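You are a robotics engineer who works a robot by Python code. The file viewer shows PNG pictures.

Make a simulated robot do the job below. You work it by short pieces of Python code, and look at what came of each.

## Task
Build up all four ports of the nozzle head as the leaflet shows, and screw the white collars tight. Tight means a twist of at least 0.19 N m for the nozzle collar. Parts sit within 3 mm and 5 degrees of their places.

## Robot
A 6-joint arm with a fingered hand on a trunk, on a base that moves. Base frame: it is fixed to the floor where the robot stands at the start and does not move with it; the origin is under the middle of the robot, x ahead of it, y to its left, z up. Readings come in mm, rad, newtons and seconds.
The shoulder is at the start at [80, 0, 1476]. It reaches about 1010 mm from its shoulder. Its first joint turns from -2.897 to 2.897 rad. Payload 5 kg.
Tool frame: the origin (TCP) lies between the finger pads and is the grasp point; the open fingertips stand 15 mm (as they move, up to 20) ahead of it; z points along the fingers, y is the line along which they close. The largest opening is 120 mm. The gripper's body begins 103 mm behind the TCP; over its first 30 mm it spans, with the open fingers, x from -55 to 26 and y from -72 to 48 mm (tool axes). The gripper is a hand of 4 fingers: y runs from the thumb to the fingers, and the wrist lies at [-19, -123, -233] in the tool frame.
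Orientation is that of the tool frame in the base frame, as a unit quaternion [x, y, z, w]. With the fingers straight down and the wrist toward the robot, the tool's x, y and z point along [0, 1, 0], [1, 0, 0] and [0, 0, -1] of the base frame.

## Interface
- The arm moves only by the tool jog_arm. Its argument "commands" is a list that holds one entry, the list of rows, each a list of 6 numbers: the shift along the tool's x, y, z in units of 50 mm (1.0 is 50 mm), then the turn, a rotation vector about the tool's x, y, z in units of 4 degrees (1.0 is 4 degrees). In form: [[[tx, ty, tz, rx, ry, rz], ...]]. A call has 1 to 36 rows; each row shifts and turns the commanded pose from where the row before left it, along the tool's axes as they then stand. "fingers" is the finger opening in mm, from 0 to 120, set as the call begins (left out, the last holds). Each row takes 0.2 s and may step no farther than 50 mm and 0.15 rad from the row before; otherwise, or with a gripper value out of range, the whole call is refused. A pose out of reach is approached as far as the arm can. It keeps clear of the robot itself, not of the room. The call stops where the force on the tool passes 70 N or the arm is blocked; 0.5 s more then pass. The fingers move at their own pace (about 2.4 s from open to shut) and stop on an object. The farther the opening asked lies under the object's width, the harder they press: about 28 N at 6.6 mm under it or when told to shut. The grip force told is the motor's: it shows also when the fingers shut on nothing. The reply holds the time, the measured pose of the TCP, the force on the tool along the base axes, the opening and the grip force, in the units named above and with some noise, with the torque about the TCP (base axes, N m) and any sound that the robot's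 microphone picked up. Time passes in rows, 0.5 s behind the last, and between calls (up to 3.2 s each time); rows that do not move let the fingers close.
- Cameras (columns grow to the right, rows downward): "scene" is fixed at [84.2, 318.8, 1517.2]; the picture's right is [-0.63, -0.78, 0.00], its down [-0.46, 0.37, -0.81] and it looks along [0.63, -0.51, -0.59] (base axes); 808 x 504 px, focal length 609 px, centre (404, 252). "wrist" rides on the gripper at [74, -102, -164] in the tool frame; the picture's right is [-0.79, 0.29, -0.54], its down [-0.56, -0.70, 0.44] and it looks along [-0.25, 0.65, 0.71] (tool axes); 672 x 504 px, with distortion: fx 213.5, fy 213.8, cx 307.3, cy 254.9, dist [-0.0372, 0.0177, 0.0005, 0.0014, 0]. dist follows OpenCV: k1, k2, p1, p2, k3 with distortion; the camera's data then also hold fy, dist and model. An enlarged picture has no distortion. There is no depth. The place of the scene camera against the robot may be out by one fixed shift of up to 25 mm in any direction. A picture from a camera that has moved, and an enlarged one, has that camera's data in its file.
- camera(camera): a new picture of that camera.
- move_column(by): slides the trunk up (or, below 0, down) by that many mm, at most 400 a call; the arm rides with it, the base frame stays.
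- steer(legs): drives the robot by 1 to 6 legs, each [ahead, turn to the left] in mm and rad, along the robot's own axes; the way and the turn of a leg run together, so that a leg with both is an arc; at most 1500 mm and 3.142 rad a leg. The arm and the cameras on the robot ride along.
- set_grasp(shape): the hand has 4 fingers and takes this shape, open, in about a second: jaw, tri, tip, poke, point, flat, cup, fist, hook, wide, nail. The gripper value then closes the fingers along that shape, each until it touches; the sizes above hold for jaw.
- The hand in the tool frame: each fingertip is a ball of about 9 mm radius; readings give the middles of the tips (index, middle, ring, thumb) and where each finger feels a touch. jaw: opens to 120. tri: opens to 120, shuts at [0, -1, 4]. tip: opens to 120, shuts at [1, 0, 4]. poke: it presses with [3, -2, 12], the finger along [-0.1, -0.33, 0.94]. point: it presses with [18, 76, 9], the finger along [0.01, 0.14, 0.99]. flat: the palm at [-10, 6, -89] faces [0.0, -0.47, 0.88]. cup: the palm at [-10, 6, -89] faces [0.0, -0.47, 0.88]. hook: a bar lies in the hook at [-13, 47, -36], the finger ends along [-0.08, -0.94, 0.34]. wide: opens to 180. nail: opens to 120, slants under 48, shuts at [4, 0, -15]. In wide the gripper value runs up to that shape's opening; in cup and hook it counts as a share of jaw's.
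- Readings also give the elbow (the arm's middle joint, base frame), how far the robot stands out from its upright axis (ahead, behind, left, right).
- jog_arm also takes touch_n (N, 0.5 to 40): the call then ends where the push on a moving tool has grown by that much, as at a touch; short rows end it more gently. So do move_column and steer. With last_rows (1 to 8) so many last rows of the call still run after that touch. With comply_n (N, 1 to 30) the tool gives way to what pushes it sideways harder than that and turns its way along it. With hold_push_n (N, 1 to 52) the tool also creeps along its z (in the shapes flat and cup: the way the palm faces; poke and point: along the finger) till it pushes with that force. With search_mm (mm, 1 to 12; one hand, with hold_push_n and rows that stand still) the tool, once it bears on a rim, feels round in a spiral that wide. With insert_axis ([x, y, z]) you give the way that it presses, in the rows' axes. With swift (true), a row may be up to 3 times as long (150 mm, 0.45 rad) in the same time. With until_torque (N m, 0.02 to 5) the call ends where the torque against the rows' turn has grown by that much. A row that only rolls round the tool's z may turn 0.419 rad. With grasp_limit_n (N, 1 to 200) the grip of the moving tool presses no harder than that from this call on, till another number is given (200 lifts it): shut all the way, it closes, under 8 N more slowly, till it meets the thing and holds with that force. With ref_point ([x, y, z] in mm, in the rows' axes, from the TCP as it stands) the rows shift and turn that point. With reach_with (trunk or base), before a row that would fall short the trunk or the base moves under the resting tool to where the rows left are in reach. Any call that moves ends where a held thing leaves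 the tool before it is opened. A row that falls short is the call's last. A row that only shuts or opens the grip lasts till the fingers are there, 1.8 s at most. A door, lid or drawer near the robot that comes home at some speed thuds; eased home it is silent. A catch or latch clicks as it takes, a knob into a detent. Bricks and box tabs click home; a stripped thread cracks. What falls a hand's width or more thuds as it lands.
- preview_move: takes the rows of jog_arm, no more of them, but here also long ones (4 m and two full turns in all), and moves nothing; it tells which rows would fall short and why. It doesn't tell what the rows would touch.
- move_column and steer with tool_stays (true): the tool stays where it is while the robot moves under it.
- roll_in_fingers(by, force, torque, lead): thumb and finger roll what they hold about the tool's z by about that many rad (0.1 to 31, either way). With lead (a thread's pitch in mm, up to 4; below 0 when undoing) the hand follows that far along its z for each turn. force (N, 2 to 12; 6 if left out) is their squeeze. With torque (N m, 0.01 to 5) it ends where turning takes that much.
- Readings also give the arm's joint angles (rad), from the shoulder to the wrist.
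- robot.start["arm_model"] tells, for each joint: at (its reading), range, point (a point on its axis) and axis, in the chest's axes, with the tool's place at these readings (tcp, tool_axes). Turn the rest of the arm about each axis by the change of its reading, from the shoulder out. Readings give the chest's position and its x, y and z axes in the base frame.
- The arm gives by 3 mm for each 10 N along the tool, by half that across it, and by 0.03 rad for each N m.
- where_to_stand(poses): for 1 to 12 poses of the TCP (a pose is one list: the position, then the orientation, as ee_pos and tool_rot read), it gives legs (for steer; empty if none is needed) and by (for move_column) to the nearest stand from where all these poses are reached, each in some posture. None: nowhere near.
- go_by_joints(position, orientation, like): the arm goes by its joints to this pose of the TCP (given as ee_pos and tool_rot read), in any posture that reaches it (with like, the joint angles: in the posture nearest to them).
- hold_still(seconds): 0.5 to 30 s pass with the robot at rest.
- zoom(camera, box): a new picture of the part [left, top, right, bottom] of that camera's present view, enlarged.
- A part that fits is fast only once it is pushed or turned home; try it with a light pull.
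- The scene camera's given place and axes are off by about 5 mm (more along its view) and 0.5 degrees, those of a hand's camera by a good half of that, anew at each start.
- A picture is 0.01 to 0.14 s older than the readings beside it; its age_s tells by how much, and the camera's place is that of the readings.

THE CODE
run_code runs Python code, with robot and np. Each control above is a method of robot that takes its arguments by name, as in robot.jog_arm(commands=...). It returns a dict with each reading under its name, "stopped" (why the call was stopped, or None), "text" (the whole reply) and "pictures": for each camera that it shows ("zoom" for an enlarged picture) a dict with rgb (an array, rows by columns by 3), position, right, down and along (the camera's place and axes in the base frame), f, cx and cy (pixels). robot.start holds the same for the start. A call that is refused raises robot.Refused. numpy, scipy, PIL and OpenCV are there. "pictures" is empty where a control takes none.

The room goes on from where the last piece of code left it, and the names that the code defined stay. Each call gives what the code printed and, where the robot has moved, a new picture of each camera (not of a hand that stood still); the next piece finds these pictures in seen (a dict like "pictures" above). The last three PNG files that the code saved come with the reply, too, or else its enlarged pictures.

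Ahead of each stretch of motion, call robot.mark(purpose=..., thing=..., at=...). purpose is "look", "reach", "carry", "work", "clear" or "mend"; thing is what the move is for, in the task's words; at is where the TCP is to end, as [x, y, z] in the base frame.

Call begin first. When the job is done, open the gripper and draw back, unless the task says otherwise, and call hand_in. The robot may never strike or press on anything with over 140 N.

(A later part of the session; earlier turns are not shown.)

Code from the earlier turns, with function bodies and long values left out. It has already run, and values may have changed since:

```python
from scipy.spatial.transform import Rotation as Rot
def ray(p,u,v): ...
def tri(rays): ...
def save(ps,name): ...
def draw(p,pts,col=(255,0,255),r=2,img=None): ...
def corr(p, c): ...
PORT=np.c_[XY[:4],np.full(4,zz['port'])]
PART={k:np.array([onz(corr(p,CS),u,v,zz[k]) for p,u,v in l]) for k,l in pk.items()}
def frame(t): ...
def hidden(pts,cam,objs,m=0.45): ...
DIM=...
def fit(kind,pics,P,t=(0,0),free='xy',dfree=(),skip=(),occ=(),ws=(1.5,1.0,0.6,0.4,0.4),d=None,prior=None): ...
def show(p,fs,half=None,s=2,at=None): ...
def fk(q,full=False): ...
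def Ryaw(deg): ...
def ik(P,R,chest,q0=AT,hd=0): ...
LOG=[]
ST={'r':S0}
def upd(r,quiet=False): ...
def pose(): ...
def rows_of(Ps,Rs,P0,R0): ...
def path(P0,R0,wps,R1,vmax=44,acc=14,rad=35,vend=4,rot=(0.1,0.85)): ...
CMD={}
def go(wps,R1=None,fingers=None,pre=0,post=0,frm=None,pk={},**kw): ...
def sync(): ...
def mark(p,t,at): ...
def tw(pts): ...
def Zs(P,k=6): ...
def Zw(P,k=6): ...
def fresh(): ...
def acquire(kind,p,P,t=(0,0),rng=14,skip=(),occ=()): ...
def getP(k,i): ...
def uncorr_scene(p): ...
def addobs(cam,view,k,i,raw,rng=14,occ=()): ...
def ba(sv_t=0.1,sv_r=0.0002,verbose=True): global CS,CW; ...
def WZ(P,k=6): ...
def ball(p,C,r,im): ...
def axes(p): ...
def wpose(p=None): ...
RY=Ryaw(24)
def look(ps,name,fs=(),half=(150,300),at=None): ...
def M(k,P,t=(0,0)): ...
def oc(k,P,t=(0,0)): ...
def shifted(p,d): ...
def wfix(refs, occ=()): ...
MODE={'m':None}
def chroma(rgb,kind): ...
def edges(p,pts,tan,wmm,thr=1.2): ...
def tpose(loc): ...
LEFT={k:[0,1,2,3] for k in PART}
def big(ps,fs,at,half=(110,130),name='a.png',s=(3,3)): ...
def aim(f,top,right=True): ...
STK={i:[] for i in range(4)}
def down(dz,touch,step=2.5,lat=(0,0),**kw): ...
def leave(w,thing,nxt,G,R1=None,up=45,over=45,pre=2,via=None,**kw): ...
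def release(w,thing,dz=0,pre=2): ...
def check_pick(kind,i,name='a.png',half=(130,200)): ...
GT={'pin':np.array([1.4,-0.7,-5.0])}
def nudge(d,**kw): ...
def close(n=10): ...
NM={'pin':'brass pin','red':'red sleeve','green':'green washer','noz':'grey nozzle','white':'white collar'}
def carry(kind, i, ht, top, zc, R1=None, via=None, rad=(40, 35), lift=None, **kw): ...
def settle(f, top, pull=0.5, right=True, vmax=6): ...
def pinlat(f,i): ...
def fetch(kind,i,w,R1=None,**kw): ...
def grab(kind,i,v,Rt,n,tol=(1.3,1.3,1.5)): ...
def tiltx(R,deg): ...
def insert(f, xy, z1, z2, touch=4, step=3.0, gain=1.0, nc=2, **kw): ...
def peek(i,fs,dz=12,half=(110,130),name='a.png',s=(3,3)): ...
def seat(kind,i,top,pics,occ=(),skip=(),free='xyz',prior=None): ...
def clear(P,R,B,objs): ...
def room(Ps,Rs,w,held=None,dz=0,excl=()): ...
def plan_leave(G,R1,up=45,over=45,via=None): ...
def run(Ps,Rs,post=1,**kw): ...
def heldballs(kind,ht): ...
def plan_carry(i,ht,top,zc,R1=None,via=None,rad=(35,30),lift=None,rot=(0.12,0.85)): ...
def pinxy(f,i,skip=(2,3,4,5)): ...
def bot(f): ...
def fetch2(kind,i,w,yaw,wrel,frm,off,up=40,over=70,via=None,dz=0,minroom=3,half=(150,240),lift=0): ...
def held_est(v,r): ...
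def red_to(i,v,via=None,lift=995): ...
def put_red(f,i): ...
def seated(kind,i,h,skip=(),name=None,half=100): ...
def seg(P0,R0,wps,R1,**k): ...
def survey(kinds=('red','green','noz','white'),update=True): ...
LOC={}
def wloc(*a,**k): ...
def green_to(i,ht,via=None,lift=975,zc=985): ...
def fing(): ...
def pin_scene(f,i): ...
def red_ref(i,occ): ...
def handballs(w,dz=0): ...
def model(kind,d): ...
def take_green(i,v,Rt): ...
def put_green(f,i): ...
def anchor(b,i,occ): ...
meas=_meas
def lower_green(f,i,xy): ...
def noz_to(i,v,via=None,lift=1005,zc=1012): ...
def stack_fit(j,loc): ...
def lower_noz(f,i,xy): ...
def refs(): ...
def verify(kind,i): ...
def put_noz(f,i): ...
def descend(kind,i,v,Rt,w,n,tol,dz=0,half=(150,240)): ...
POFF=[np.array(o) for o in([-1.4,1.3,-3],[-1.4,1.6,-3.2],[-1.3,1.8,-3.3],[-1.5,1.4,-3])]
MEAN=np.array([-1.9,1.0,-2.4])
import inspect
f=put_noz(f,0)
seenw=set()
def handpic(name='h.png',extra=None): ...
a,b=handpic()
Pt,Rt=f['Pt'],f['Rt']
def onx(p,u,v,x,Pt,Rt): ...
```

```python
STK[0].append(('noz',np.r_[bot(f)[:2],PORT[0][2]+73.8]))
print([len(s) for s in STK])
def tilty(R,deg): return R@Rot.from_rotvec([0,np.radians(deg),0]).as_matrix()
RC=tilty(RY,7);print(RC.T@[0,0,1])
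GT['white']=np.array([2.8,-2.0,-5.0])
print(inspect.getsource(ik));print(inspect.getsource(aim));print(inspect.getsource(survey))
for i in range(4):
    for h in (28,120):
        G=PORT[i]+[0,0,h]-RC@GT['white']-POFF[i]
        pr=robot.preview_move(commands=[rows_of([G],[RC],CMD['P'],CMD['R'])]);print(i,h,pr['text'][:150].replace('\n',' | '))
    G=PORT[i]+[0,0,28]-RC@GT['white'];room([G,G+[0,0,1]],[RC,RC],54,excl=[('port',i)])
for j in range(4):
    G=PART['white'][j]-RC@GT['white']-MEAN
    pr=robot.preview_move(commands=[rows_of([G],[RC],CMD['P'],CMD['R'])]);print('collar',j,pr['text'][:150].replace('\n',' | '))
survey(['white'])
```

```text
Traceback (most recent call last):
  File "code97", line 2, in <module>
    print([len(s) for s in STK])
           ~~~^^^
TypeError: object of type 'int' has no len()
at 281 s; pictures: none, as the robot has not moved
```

```python
print({k:[(e[0],(e[1]-PORT[k]).round(1)) for e in s] for k,s in STK.items()})
def tilty(R,deg): return R@Rot.from_rotvec([0,np.radians(deg),0]).as_matrix()
RC=tilty(RY,7);print(RC.T@[0,0,1])
GT['white']=np.array([2.8,-2.0,-5.0])
for i in range(4):
    for h in (28,120):
        G=PORT[i]+[0,0,h]-RC@GT['white']-POFF[i]
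        pr=robot.preview_move(commands=[rows_of([G],[RC],CMD['P'],CMD['R'])]);print(i,h,pr['text'][:150].replace('\n',' | '))
    G=PORT[i]+[0,0,28]-RC@GT['white'];room([G,G+[0,0,1]],[RC,RC],54,excl=[('port',i)])
for j in range(4):
    G=PART['white'][j]-RC@GT['white']-MEAN
    pr=robot.preview_move(commands=[rows_of([G],[RC],CMD['P'],CMD['R'])]);print('collar',j,pr['text'][:150].replace('\n',' | '))
survey(['white'])
```

```text
{0: [('pin', array([ 0. ,  0.4, 22.5])), ('red', array([ 0. ,  0. , 14.2])), ('green', array([-0.6,  0.5, 18. ])), ('noz', array([ 0.3,  1.4, 73.8]))], 1: [('pin', array([-0.2, -0. , 22.5])), ('red', array([-0.6, -0.1, 14.4])), ('green', array([-0.6, -0.3, 18. ])), ('noz', array([-1.4,  1.1, 73.8]))], 2: [('pin', array([-0.2,  0.3, 22.6])), ('red', array([-0.1,  0.7, 14.4])), ('green', array([-0.1, -0.2, 18. ])), ('noz', array([-1. ,  0.3, 73.8]))], 3: [('pin', array([-0.1,  0. , 22.3])), ('red', array([ 0. ,  0. , 14.4])), ('green', array([ 0. , -0.4, 17.9])), ('noz', array([ 0.6,  0.1, 74. ]))]}
[ 0.12  0.   -0.99]
0 28 every row is in reach | fingertips at the last pose, as now bent (base frame): [[654.0, -291.0, 947.0], [650.0, -317.0, 1019.0], [657.0, -339.0, 1025.0]
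0 120 every row is in reach | fingertips at the last pose, as now bent (base frame): [[654.0, -291.0, 1039.0], [650.0, -317.0, 1111.0], [657.0, -339.0, 1117.0
  room: leaflet (107, array([ 646., -299.,  953.])) parts (6, 'noz', array([ 646., -299.,  953.])) held (999,)
1 28 every row is in reach | fingertips at the last pose, as now bent (base frame): [[682.0, -354.0, 948.0], [678.0, -380.0, 1020.0], [684.0, -402.0, 1026.0]
1 120 every row is in reach | fingertips at the last pose, as now bent (base frame): [[682.0, -354.0, 1040.0], [678.0, -380.0, 1112.0], [684.0, -402.0, 1118.0
  room: leaflet (100, array([ 673., -361.,  952.])) parts (7, 'noz', array([ 673., -361.,  953.])) held (999,)
2 28 every row is in reach | fingertips at the last pose, as now bent (base frame): [[709.0, -416.0, 948.0], [705.0, -442.0, 1020.0], [712.0, -464.0, 1026.0]
2 120 every row is in reach | fingertips at the last pose, as now bent (base frame): [[709.0, -416.0, 1040.0], [705.0, -442.0, 1112.0], [712.0, -464.0, 1118.0
  room: leaflet (93, array([ 701., -423.,  952.])) parts (7, 'noz', array([ 701., -423.,  952.])) held (999,)
3 28 every row is in reach | fingertips at the last pose, as now bent (base frame): [[737.0, -478.0, 948.0], [733.0, -504.0, 1020.0], [740.0, -526.0, 1026.0]
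3 120 every row is in reach | fingertips at the last pose, as now bent (base frame): [[737.0, -478.0, 1040.0], [733.0, -504.0, 1112.0], [740.0, -526.0, 1118.0
  room: leaflet (87, array([ 728., -485.,  953.])) parts (54, 'green', array([ 728., -485.,  953.])) held (999,)
collar 0 every row is in reach | fingertips at the last pose, as now bent (base frame): [[679.0, -50.0, 909.0], [675.0, -75.0, 981.0], [682.0, -98.0, 987.0], [65
collar 1 every row is in reach | fingertips at the last pose, as now bent (base frame): [[707.0, 33.0, 909.0], [703.0, 8.0, 981.0], [710.0, -15.0, 987.0], [682.0
collar 2 every row is in reach | fingertips at the last pose, as now bent (base frame): [[817.0, 136.0, 909.0], [813.0, 110.0, 981.0], [820.0, 88.0, 987.0], [791
collar 3 every row is in reach | fingertips at the last pose, as now bent (base frame): [[688.0, 146.0, 909.0], [684.0, 120.0, 980.0], [691.0, 98.0, 987.0], [662
at 281 s; pictures: scene, wrist, 1343_zoom.png, 1344_zoom.png, 1345_zoom.png
```

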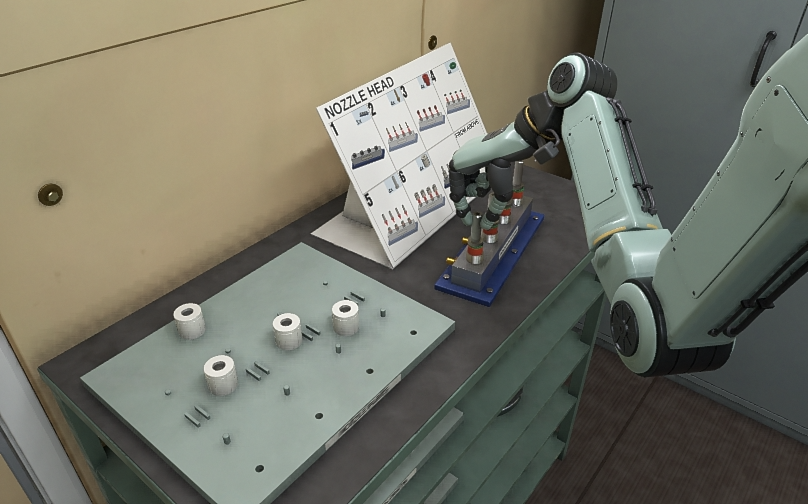

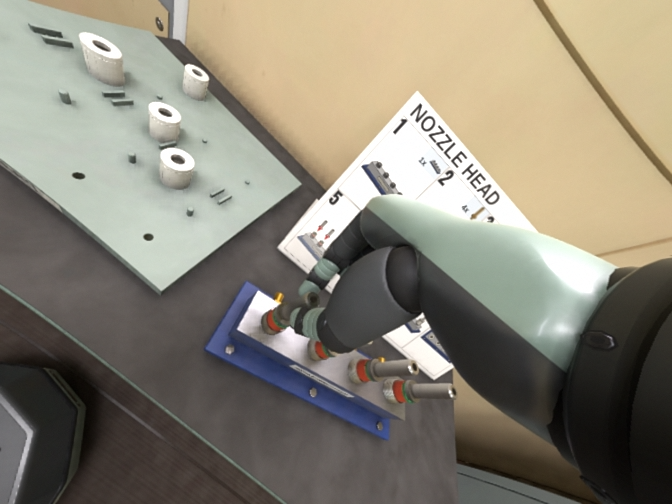

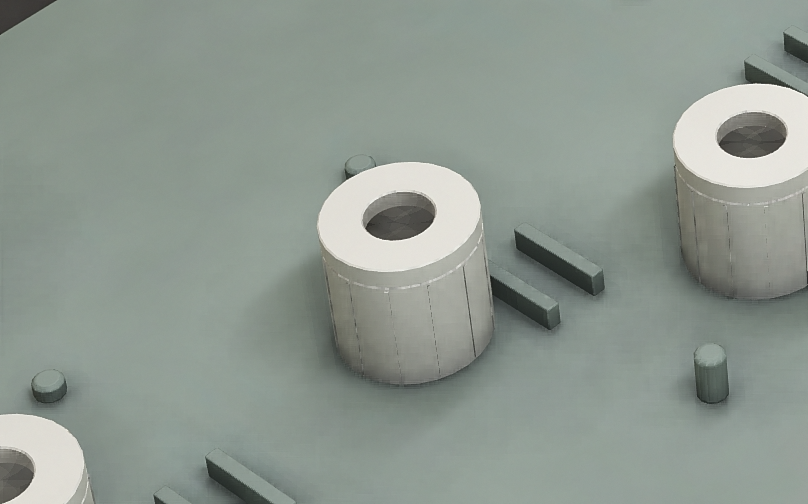

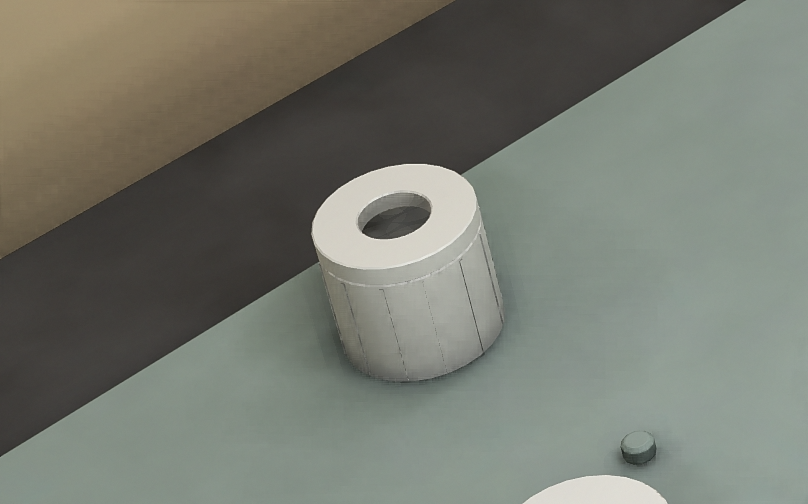

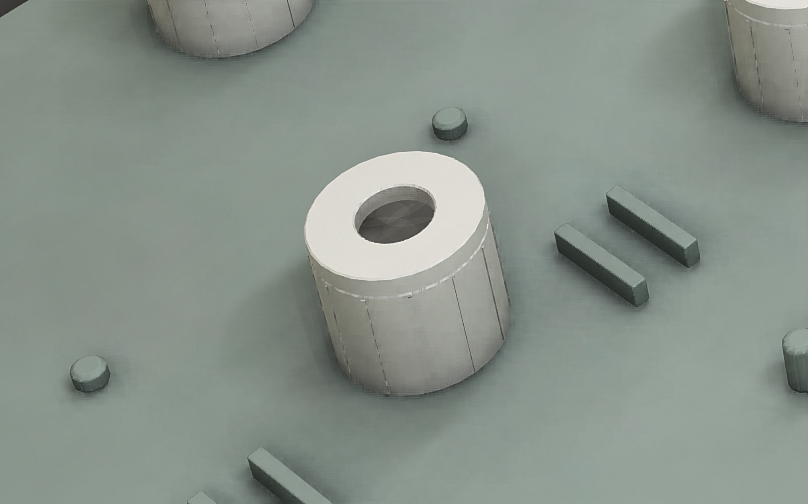

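```python
def fetch3(i,w,wrel,frm,up,over=70,via=None,lift=18,rot=(0.25,0.9)):
    kind='white';G=PART[kind][i]-RC@GT[kind]-MEAN+[0,0,lift];P0=CMD['P'].copy()
    wps=[np.r_[P0[:2],P0[2]+up]]+([] if via is None else via)+[np.r_[G[:2],G[2]+over],G]
    Ps,Rs=path(P0,CMD['R'],wps,RC,acc=11,vmax=44,rad=[min(up*0.3,26)]+[80]*(len(wps)-3)+[min(over*0.55,40)],vend=3,rot=rot);Ps=[P0]+Ps;Rs=[CMD['R']]+Rs
    print(np.array(Ps).round())
    if room(Ps,Rs,w,excl=[(kind,i),('port',frm)])<3:print('no room');return None,None,None
    if wrel:release(wrel,NM[STK[frm][-1][0]])
    mark('reach',NM[kind],G-[0,0,lift]);run(Ps,Rs,fingers=w)
    return check_pick(kind,i,half=(150,240))
v,Pt,Rt=fetch3(0,54,33,0,up=48,over=55)
a,b=handpic()
```

```text
[[ 648. -298.  992.]
 [ 648. -298.  999.]
 [ 648. -298. 1016.]
 [ 649. -288. 1037.]
 [ 653. -252. 1030.]
 [ 657. -212. 1022.]
 [ 661. -173. 1014.]
 [ 665. -133. 1005.]
 [ 669.  -96.  998.]
 [ 671.  -68.  986.]
 [ 672.  -59.  964.]
 [ 672.  -58.  947.]
 [ 672.  -58.  938.]
 [ 672.  -58.  935.]]
  room: leaflet (114, array([ 658., -199., 1019.])) parts (33, 'noz', array([ 648., -298.,  992.])) held (999,)
t 282.6 pos [645.9, -296.5, 988.2] yaw 24.1 z [0.0006, -0.0028] F [0.1, 0.5, -0.5] M [-0.01, -0.01, 0.02] w 34.1 g 0.1 stop None
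t 285.5 pos [669.4, -56.8, 928.4] yaw 24.1 z [-0.0435, 0.1091] F [-0.3, -0.3, 0.3] M [0.01, 0.01, 0.0] w 50.5 g 0.0 stop None
   rows 14 meas-cmd [-2.97  1.5  -6.41]
  wloc n 4 shift [0.07 0.99 0.31] rot [-0.17  0.08 -0.16] med 0.075
white 0 top in tool [-0.81 -1.42 10.16] tool-cmd [-3.2   2.41 -4.9 ] tips [-0.1, 35.9, 4.9] [0.1, -37.4, 4.6]
at 286 s; pictures: scene, wrist, a.png
```

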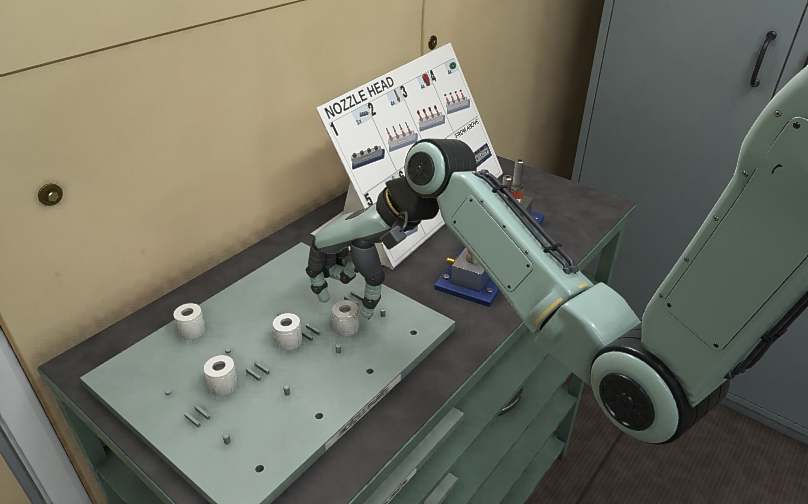

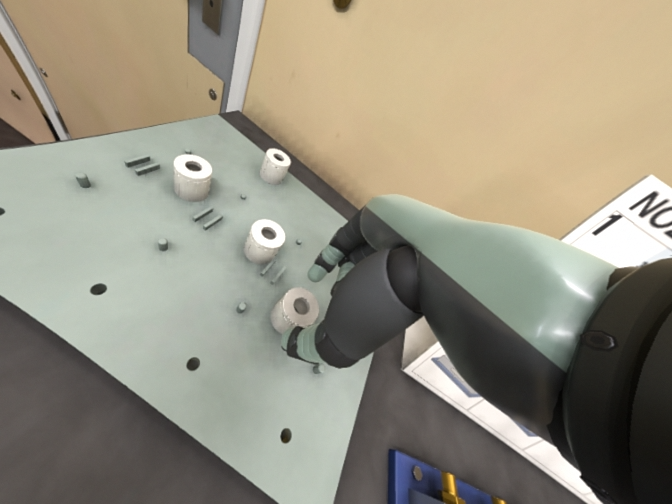

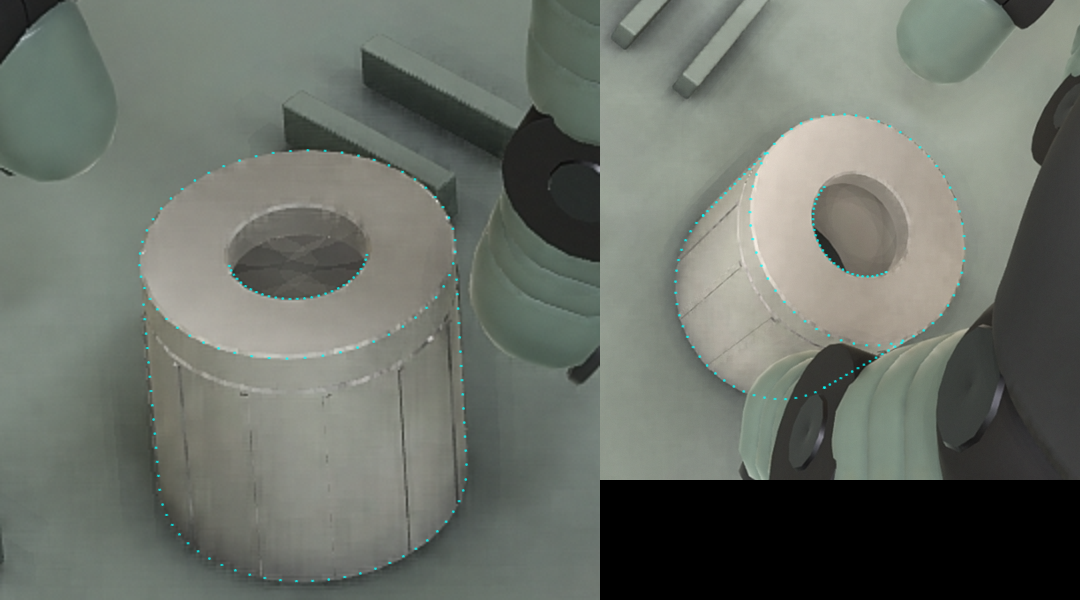

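```python
a,b=handpic();print(ST['r']['fingertips'])
im=a['rgb'].copy()
# would-be nozzle through the collar, as it would stand when tight
up=RC.T@[0,0,1]
pts=[]
for h in (37,46):
    c=GT['white']+up*h
    for t_ in np.linspace(0,6.28,40):pts.append(Pt+Rt@c+7.9*np.array([np.cos(t_),np.sin(t_),0]))
draw(a,np.array(pts),r=0.8,img=im,col=(0,255,255));save([im,b],'h.png')
```

```text
[[-0.1, 35.9, 4.9], [-12.1, -4.4, -55.1], [-32.1, -7.7, -65.0], [0.1, -37.4, 4.6]]
at 286 s; pictures: h.png
```

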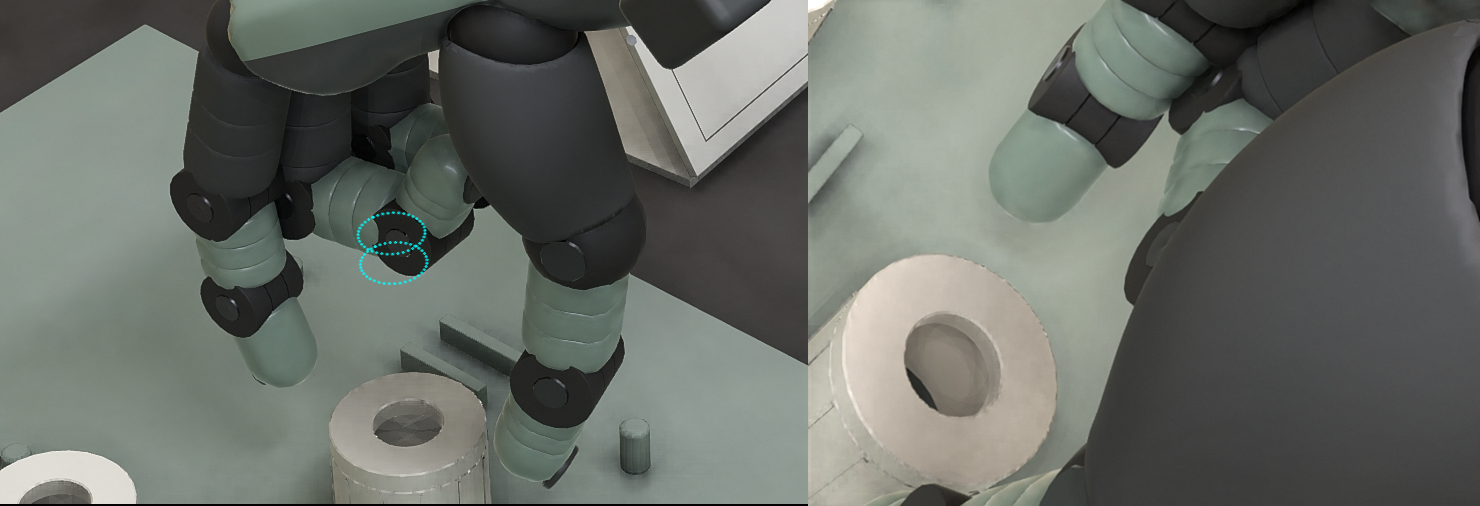

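```python
b2=corr(b,LOC['c'][0])
for nm,(u1,v1),(u2,v2) in [('mid DIP',(396,242),(1160-808,245)),('idx DIP',(226,307),(1055-808,70))]:
    X=tri([ray(a,u1,v1),ray(b2,u2,v2)]);print(nm,Rt.T@(X[0]-Pt),X[1:])
    print([onx(a,u1,v1,x,Pt,Rt).round(1) for x in (-4,-1.5,1,11)])
```

```text
mid DIP [ -2.5    3.07 -40.07] ([0.35403510674322064, 0.3540351067430798],)
[array([ -4. ,   4.3, -39.2]), array([ -1.5,   2.7, -41.1]), array([  1. ,   1.2, -42.9]), array([ 11. ,  -5. , -50.5])]
idx DIP [  9.75  44.17 -13.51] ([0.45969486777232593, 0.4596948677722294],)
[array([-4. , 54. , -2.7]), array([-1.5, 52.3, -4.7]), array([ 1. , 50.5, -6.7]), array([ 11. ,  43.6, -14.9])]
at 286 s; pictures: none, as the robot has not moved
```

```python
v=descend('white',0,v,Rt,54,10,(1.3,1.6,1.5));print(v)
```

```text
verify [-0.09 -0.02  0.  ] 125 0.83
  room: leaflet (120, array([673., -59., 918.])) parts (40, 'white', array([673., -59., 918.])) held (999,)
t 286.4 pos [669.9, -58.4, 914.0] yaw 24.1 z [-0.0479, 0.1095] F [-1.0, 0.9, -0.3] M [-0.01, -0.01, -0.01] w 50.5 g 0.1 stop None
   rows 3 meas-cmd [-3.15  0.64 -4.08]
  wloc n 4 shift [0.02 1.47 1.49] rot [-0.12 -0.01 -0.07] med 0.070
white 0 top in tool [ 3.47 -1.07 -5.46] tool-cmd [-3.15  0.77 -4.19] tips [-0.1, 35.9, 4.9] [0.1, -37.4, 4.6]
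t 287.9 pos [669.7, -58.3, 914.3] yaw 24.1 z [-0.0435, 0.1091] F [0.4, 0.4, 0.0] M [0.0, 0.03, 0.0] w 30.6 g 9.5 stop None
    [0.6, 26.1, 5.1] [-0.5, -25.7, 3.5] [[0.8, 18.7, 5.3], None, None, [0.2, -18.1, 4.2]] [-0.06, 0.17, 0.17]
[ 3.47 -1.07 -5.46]
at 288 s; pictures: scene, wrist, a.png
```

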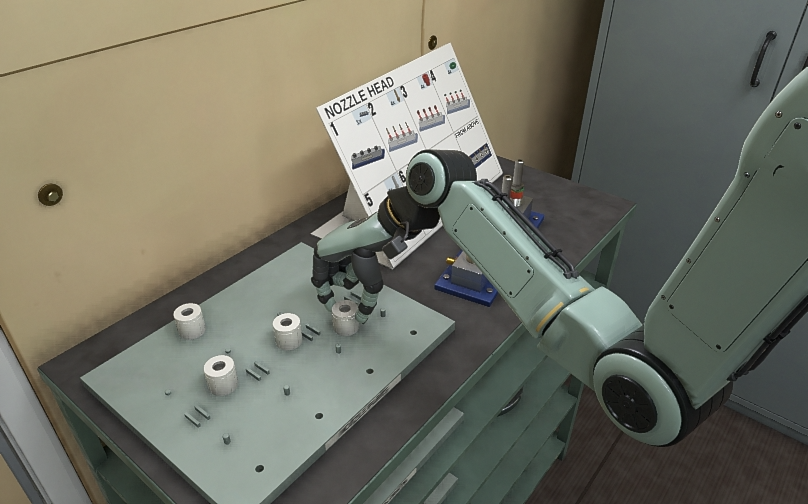

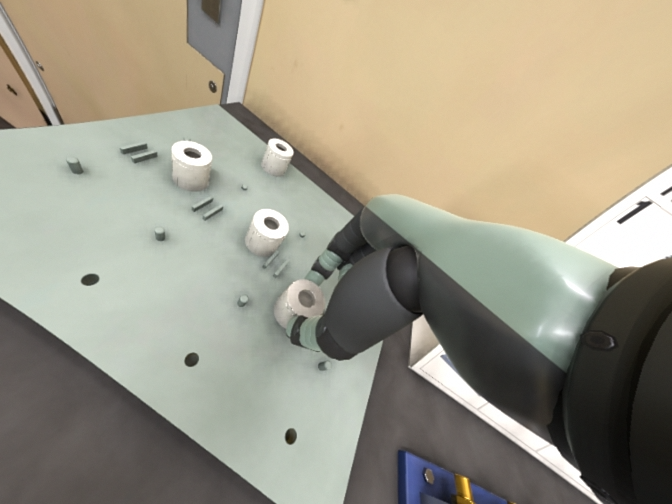

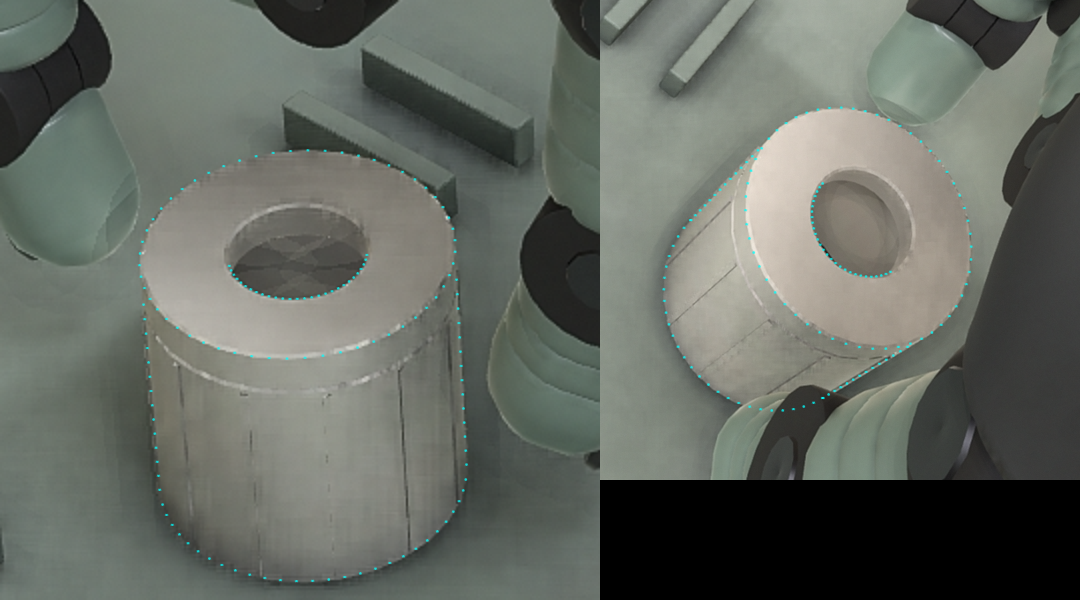

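```python
CH=DIM['white'][2]
def col_to(i,v,via,lift=975,zc=1072,gap=7):
    ft=np.array(ST['r']['fingertips']);ht=np.array([v[0],(ft[0,1]+ft[3,1])/2-1.5,v[2]-0.3])
    top=np.r_[(STK[i][3][1][:2]+PORT[i][:2])/2,PORT[i][2]+73.8+CH+gap]
    Ps,Rs=plan_carry(i,ht,top,zc,via=via,lift=lift,R1=RC,rot=(0.2,0.85),rad=(30,14))
    hb=heldballs('white',np.zeros(3));hb[:,:3]=hb[:,:3]@(RC.T@RY).T+ht
    print(np.array(Ps).round())
    if room(Ps,Rs,40,held=hb,excl=[('port',i)])>5:
        mark('carry','white collar',Ps[-1]-[0,0,CH+gap+73.8-37]);r=run(Ps,Rs);print(r['fingertips'],r.get('touch'))
        return meas('white',top,i,rng=6,half=(200,240),s=(2,2))
f=col_to(3,v,[np.array([655,-235,1072.])])
```

```text
[[ 673.  -59.  918.]
 [ 673.  -59.  924.]
 [ 673.  -59.  938.]
 [ 673.  -61.  961.]
 [ 671.  -79.  986.]
 [ 667. -113. 1005.]
 [ 664. -148. 1024.]
 [ 661. -182. 1043.]
 [ 660. -219. 1058.]
 [ 664. -257. 1068.]
 [ 673. -295. 1072.]
 [ 684. -333. 1072.]
 [ 695. -371. 1072.]
 [ 706. -407. 1072.]
 [ 715. -438. 1072.]
 [ 723. -464. 1072.]
 [ 728. -483. 1069.]
 [ 729. -487. 1056.]
 [ 729. -487. 1047.]
 [ 729. -487. 1044.]]
  room: leaflet (120, array([673., -59., 918.])) parts (41, 'white', array([673., -59., 918.])) held (36, 'noz', array([ 670., -282., 1071.]))
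t 292.2 pos [729.0, -487.0, 1041.0] yaw 24.0 z [-0.0539, 0.1112] F [-0.5, 0.5, 0.0] M [0.01, 0.0, 0.02] w 30.2 g 9.8 stop None
   rows 20 meas-cmd [-0.48  0.36 -3.48]
[[1.2, 25.6, 4.4], [-11.8, -2.2, -68.9], [-33.0, -4.7, -78.7], [-0.5, -25.7, 3.5]] [[1.1, 18.3, 4.9], None, None, [-0.4, -17.3, 3.5]]
  wloc n 5 shift [-0.13  2.07  1.16] rot [-0.01 -0.05 -0.06] med 0.057
white top-port [  0.47   1.54 116.34] bottom-port [ 0.06  1.47 79.27] tilt [-0.1   0.64] n 237 good 0.83 | in tool [ 3.78 -0.83 -5.57] tool-cmd [-1.64  2.42 -4.39]
at 292 s; pictures: scene, wrist, a.png
```

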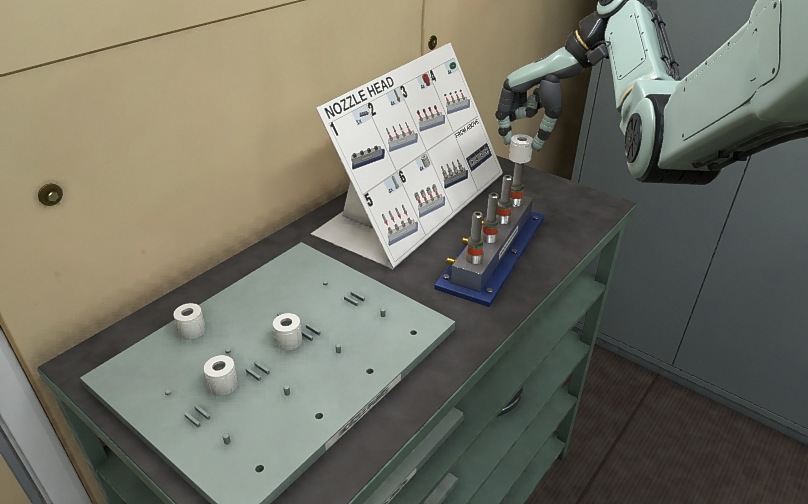

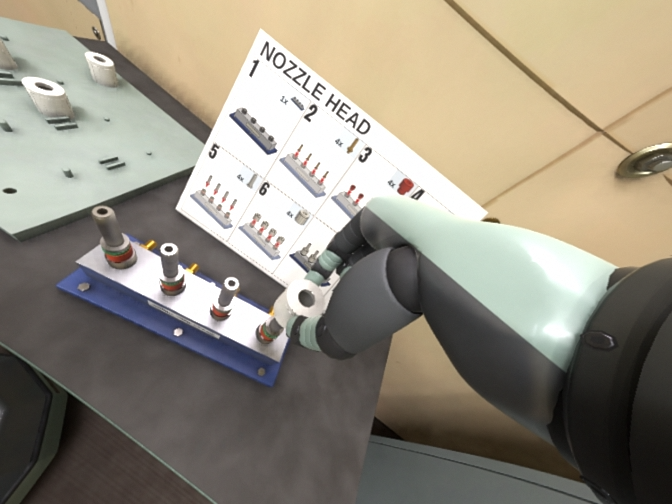

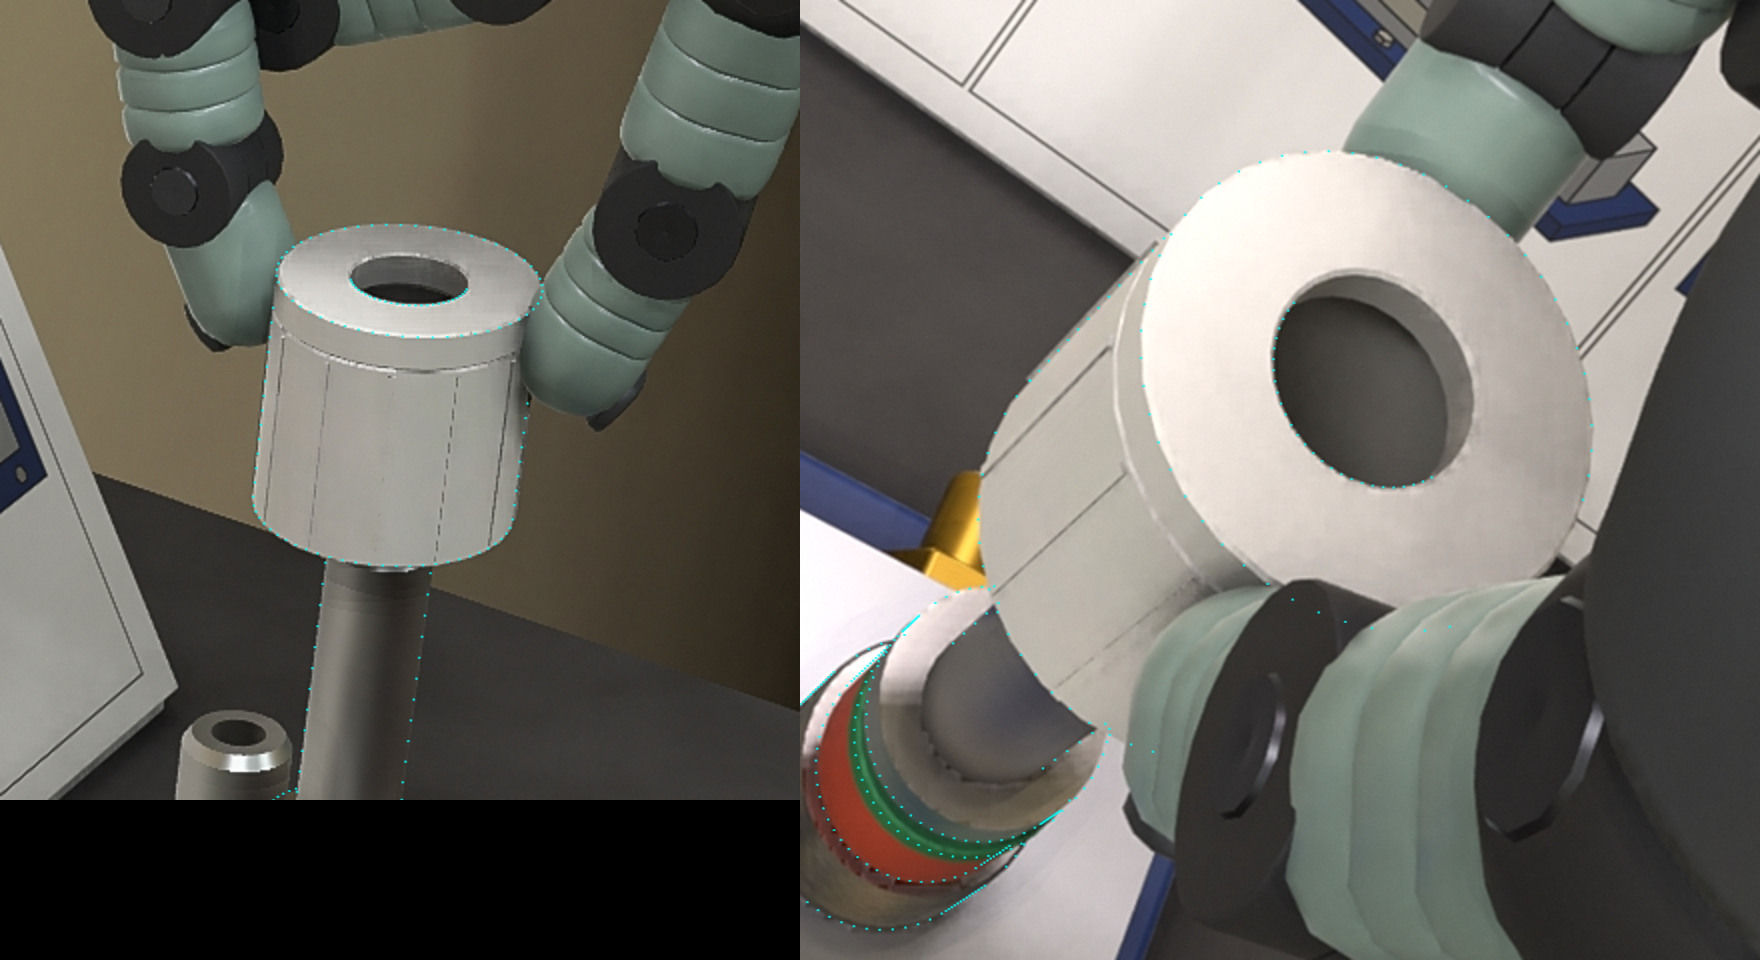

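```python
def noz_survey(js,held=None):
    loc=LOC['c']
    for j in js:
        top=STK[j][3][1];C=top+[0,0,-28];a,b=Zs(C),corr(Zw(C),loc[0])
        oo=[oc(*e) for k in range(4) for e in STK[k] if not(k==j and e[0]=='noz')]+fing()+([oc('white',held['P'],held['t'])] if held else [])
        MODE['m']='noz'
        try:g=fit('noz',[a,b],top,free='xyz',occ=oo,ws=(1.2,0.8,0.5,0.35,0.3))
        finally:MODE['m']=None
        print('noz',j,g['P']-PORT[j],g['n'],round(g['good'],2),'was',top-PORT[j])
        if g['good']>0.75 and g['n']>100:STK[j][3]=('noz',np.r_[g['P'][:2],top[2]])
noz_survey(range(4),f)
xy=(STK[3][3][1]*0.7+PORT[3]*0.3)[:2]
Pn,Rn=aim(f,np.r_[xy,PORT[3][2]+82]);print(Pn-CMD['P'])
r=go([np.r_[Pn[:2],CMD['P'][2]-10],Pn],Rn,pk=dict(acc=7,vmax=14,rad=6,vend=3,rot=(0,0.6)))
f=meas('white',np.r_[xy,PORT[3][2]+82],3,rng=3,half=(200,240),s=(2,2))
```

```text
noz 0 [ 0.1   1.4  73.96] 311 0.85 was [ 0.31  1.37 73.8 ]
noz 1 [-1.22  1.11 73.97] 310 0.9 was [-1.44  1.05 73.8 ]
noz 2 [-1.08  0.28 73.9 ] 292 0.9 was [-1.01  0.34 73.8 ]
noz 3 [ 0.31  0.32 74.14] 146 0.76 was [ 0.63  0.06 73.95]
[ -0.24  -1.31 -34.31]
t 293.7 pos [726.8, -487.7, 1005.9] yaw 24.1 z [-0.0386, 0.113] F [0.2, 0.2, 0.1] M [0.01, -0.02, 0.01] w 30.2 g 9.6 stop None
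   rows 5 meas-cmd [-2.45  0.97 -4.27] [-0.01 -0.01  0.08]
  wloc n 6 shift [0.16 1.2  0.74] rot [-0.07 -0.08 -0.01] med 0.076
white top-port [-0.35  0.07 83.23] bottom-port [-0.28  0.04 46.16] tilt [-0.05 -0.1 ] n 235 good 0.81 | in tool [ 3.82 -0.87 -5.59] tool-cmd [-2.11  2.25 -3.19]
at 294 s; pictures: scene, wrist, a.png
```

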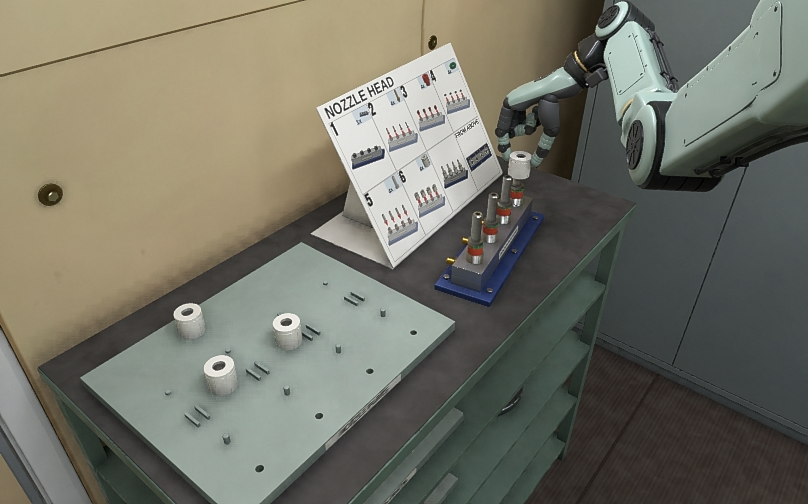

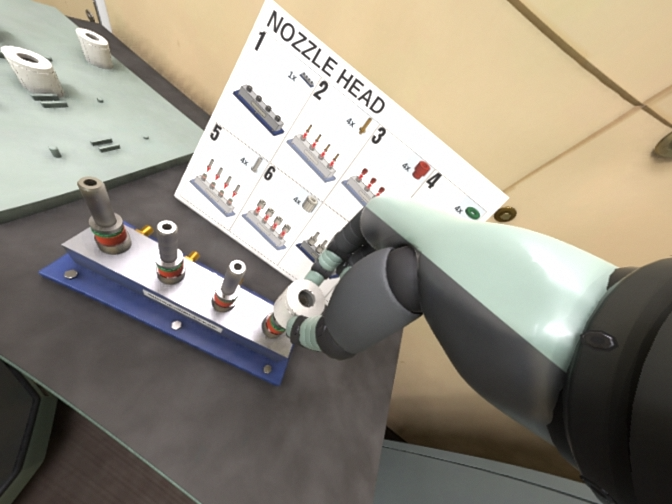

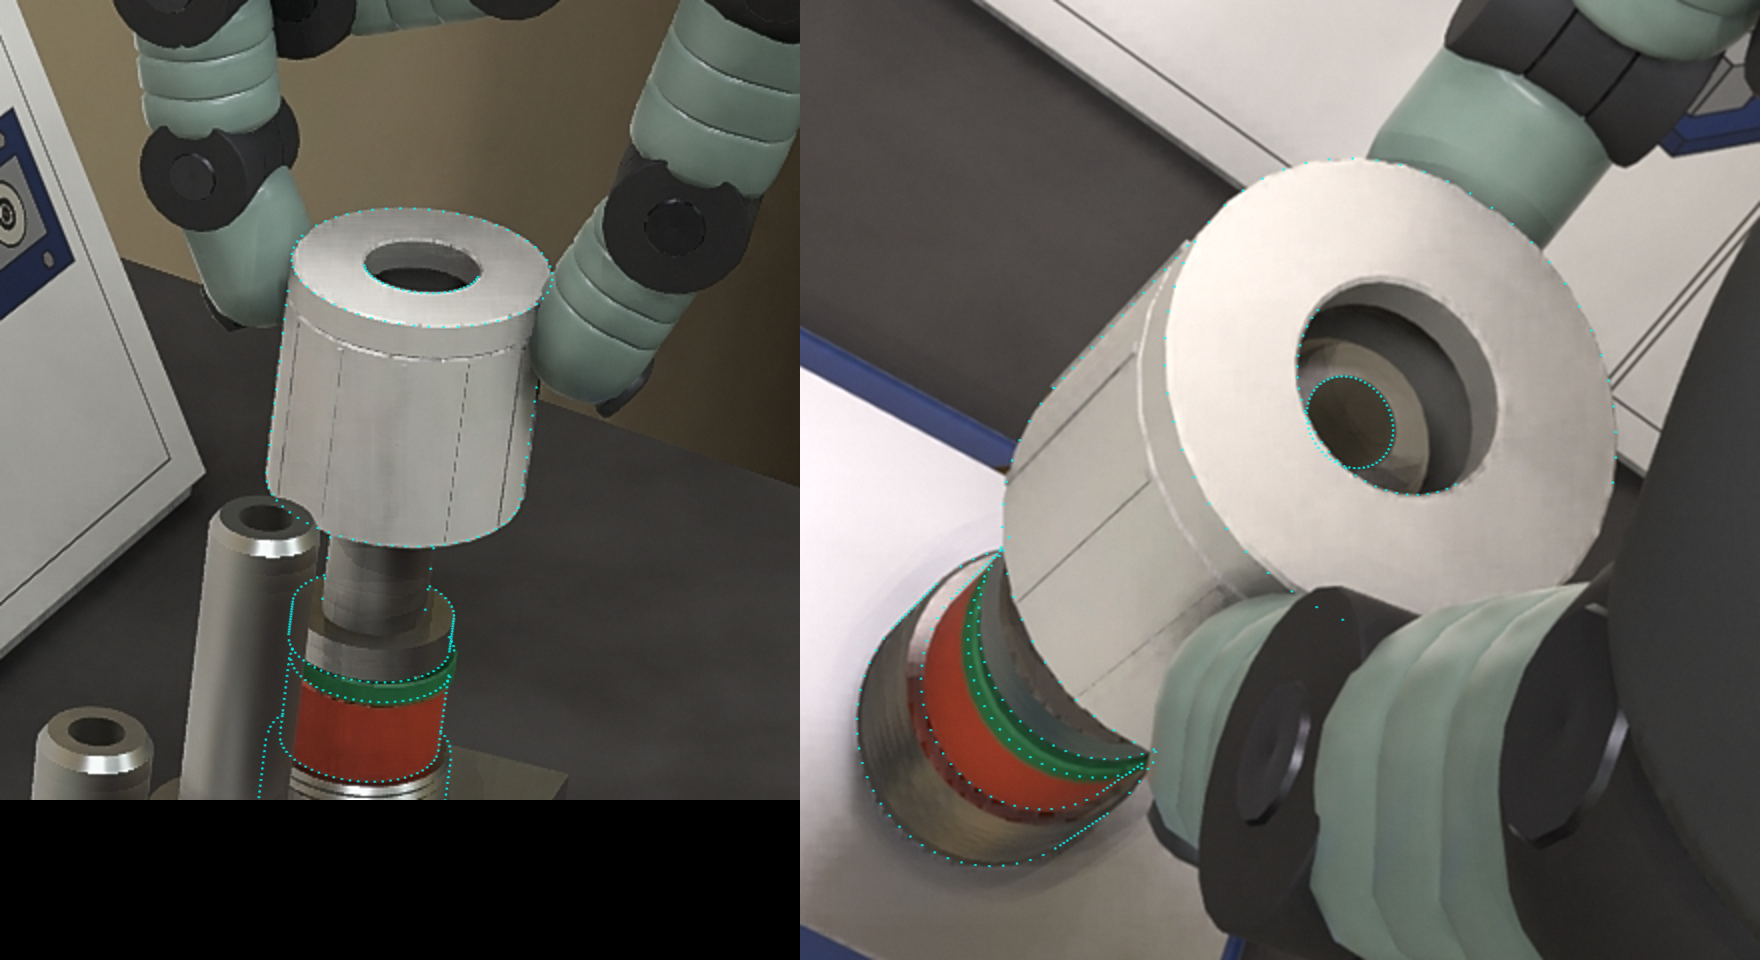

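```python
def slide(f,i,hs,xy,touch=3,**kw):
    # lower the held collar's top through the heights hs over the port; xy: where its axis is to be, for each height
    P0,R0=CMD['P'].copy(),CMD['R'];xy=np.broadcast_to(xy,(len(hs),2));Ps=[];Rs=[]
    for h,q in zip(hs,xy):
        Pn,Rn=aim(f,np.r_[q,PORT[i][2]+h],right=False);Ps.append(Pn);Rs.append(Rn)
    oz=(f['Pt']-P0)[2];z0=pose()[0][2]
    r=upd(robot.jog_arm(commands=[rows_of(Ps,Rs,P0,R0)],touch_n=touch,**kw));CMD['P'],CMD['R']=Ps[-1],Rs[-1]
    if r['stopped']:print(r['text'])
    top=np.r_[xy[-1],f['P'][2]+pose()[0][2]-z0]
    g=meas('white',top,i,rng=3,half=(200,240),s=(2,2));print(r['fingertips'],r.get('touch'),r['contact_force'])
    if r['stopped']:CMD['P'][2]=g['Pt'][2]-oz
    return g
f=slide(f,3,[80,77,74,70,65,60,55,50,45,42,40],PORT[3][:2]+[0.15,0.1])
```

```text
t 296.2 pos [726.7, -489.4, 963.7] yaw 24.0 z [-0.0396, 0.1114] F [0.2, 0.4, -0.2] M [-0.02, 0.02, -0.01] w 30.2 g 10.8 stop None
  wloc n 3 shift [-0.04  1.45  1.59] rot [ 0.03 -0.07  0.15] med 0.060
white top-port [ 0.6  -0.35 39.43] bottom-port [ 0.55 -0.21  2.36] tilt [0.2  0.07] n 201 good 0.71 | in tool [ 3.98 -0.55 -5.13] tool-cmd [-1.87  1.49 -3.32]
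[[1.2, 25.6, 4.4], [-11.8, -2.2, -68.9], [-33.0, -4.7, -78.7], [1.0, -25.7, 4.4]] [[1.5, 18.7, 5.8], None, None, [0.2, -18.0, 4.2]] [0.2, 0.4, -0.2]
at 296 s; pictures: scene, wrist, a.png
```

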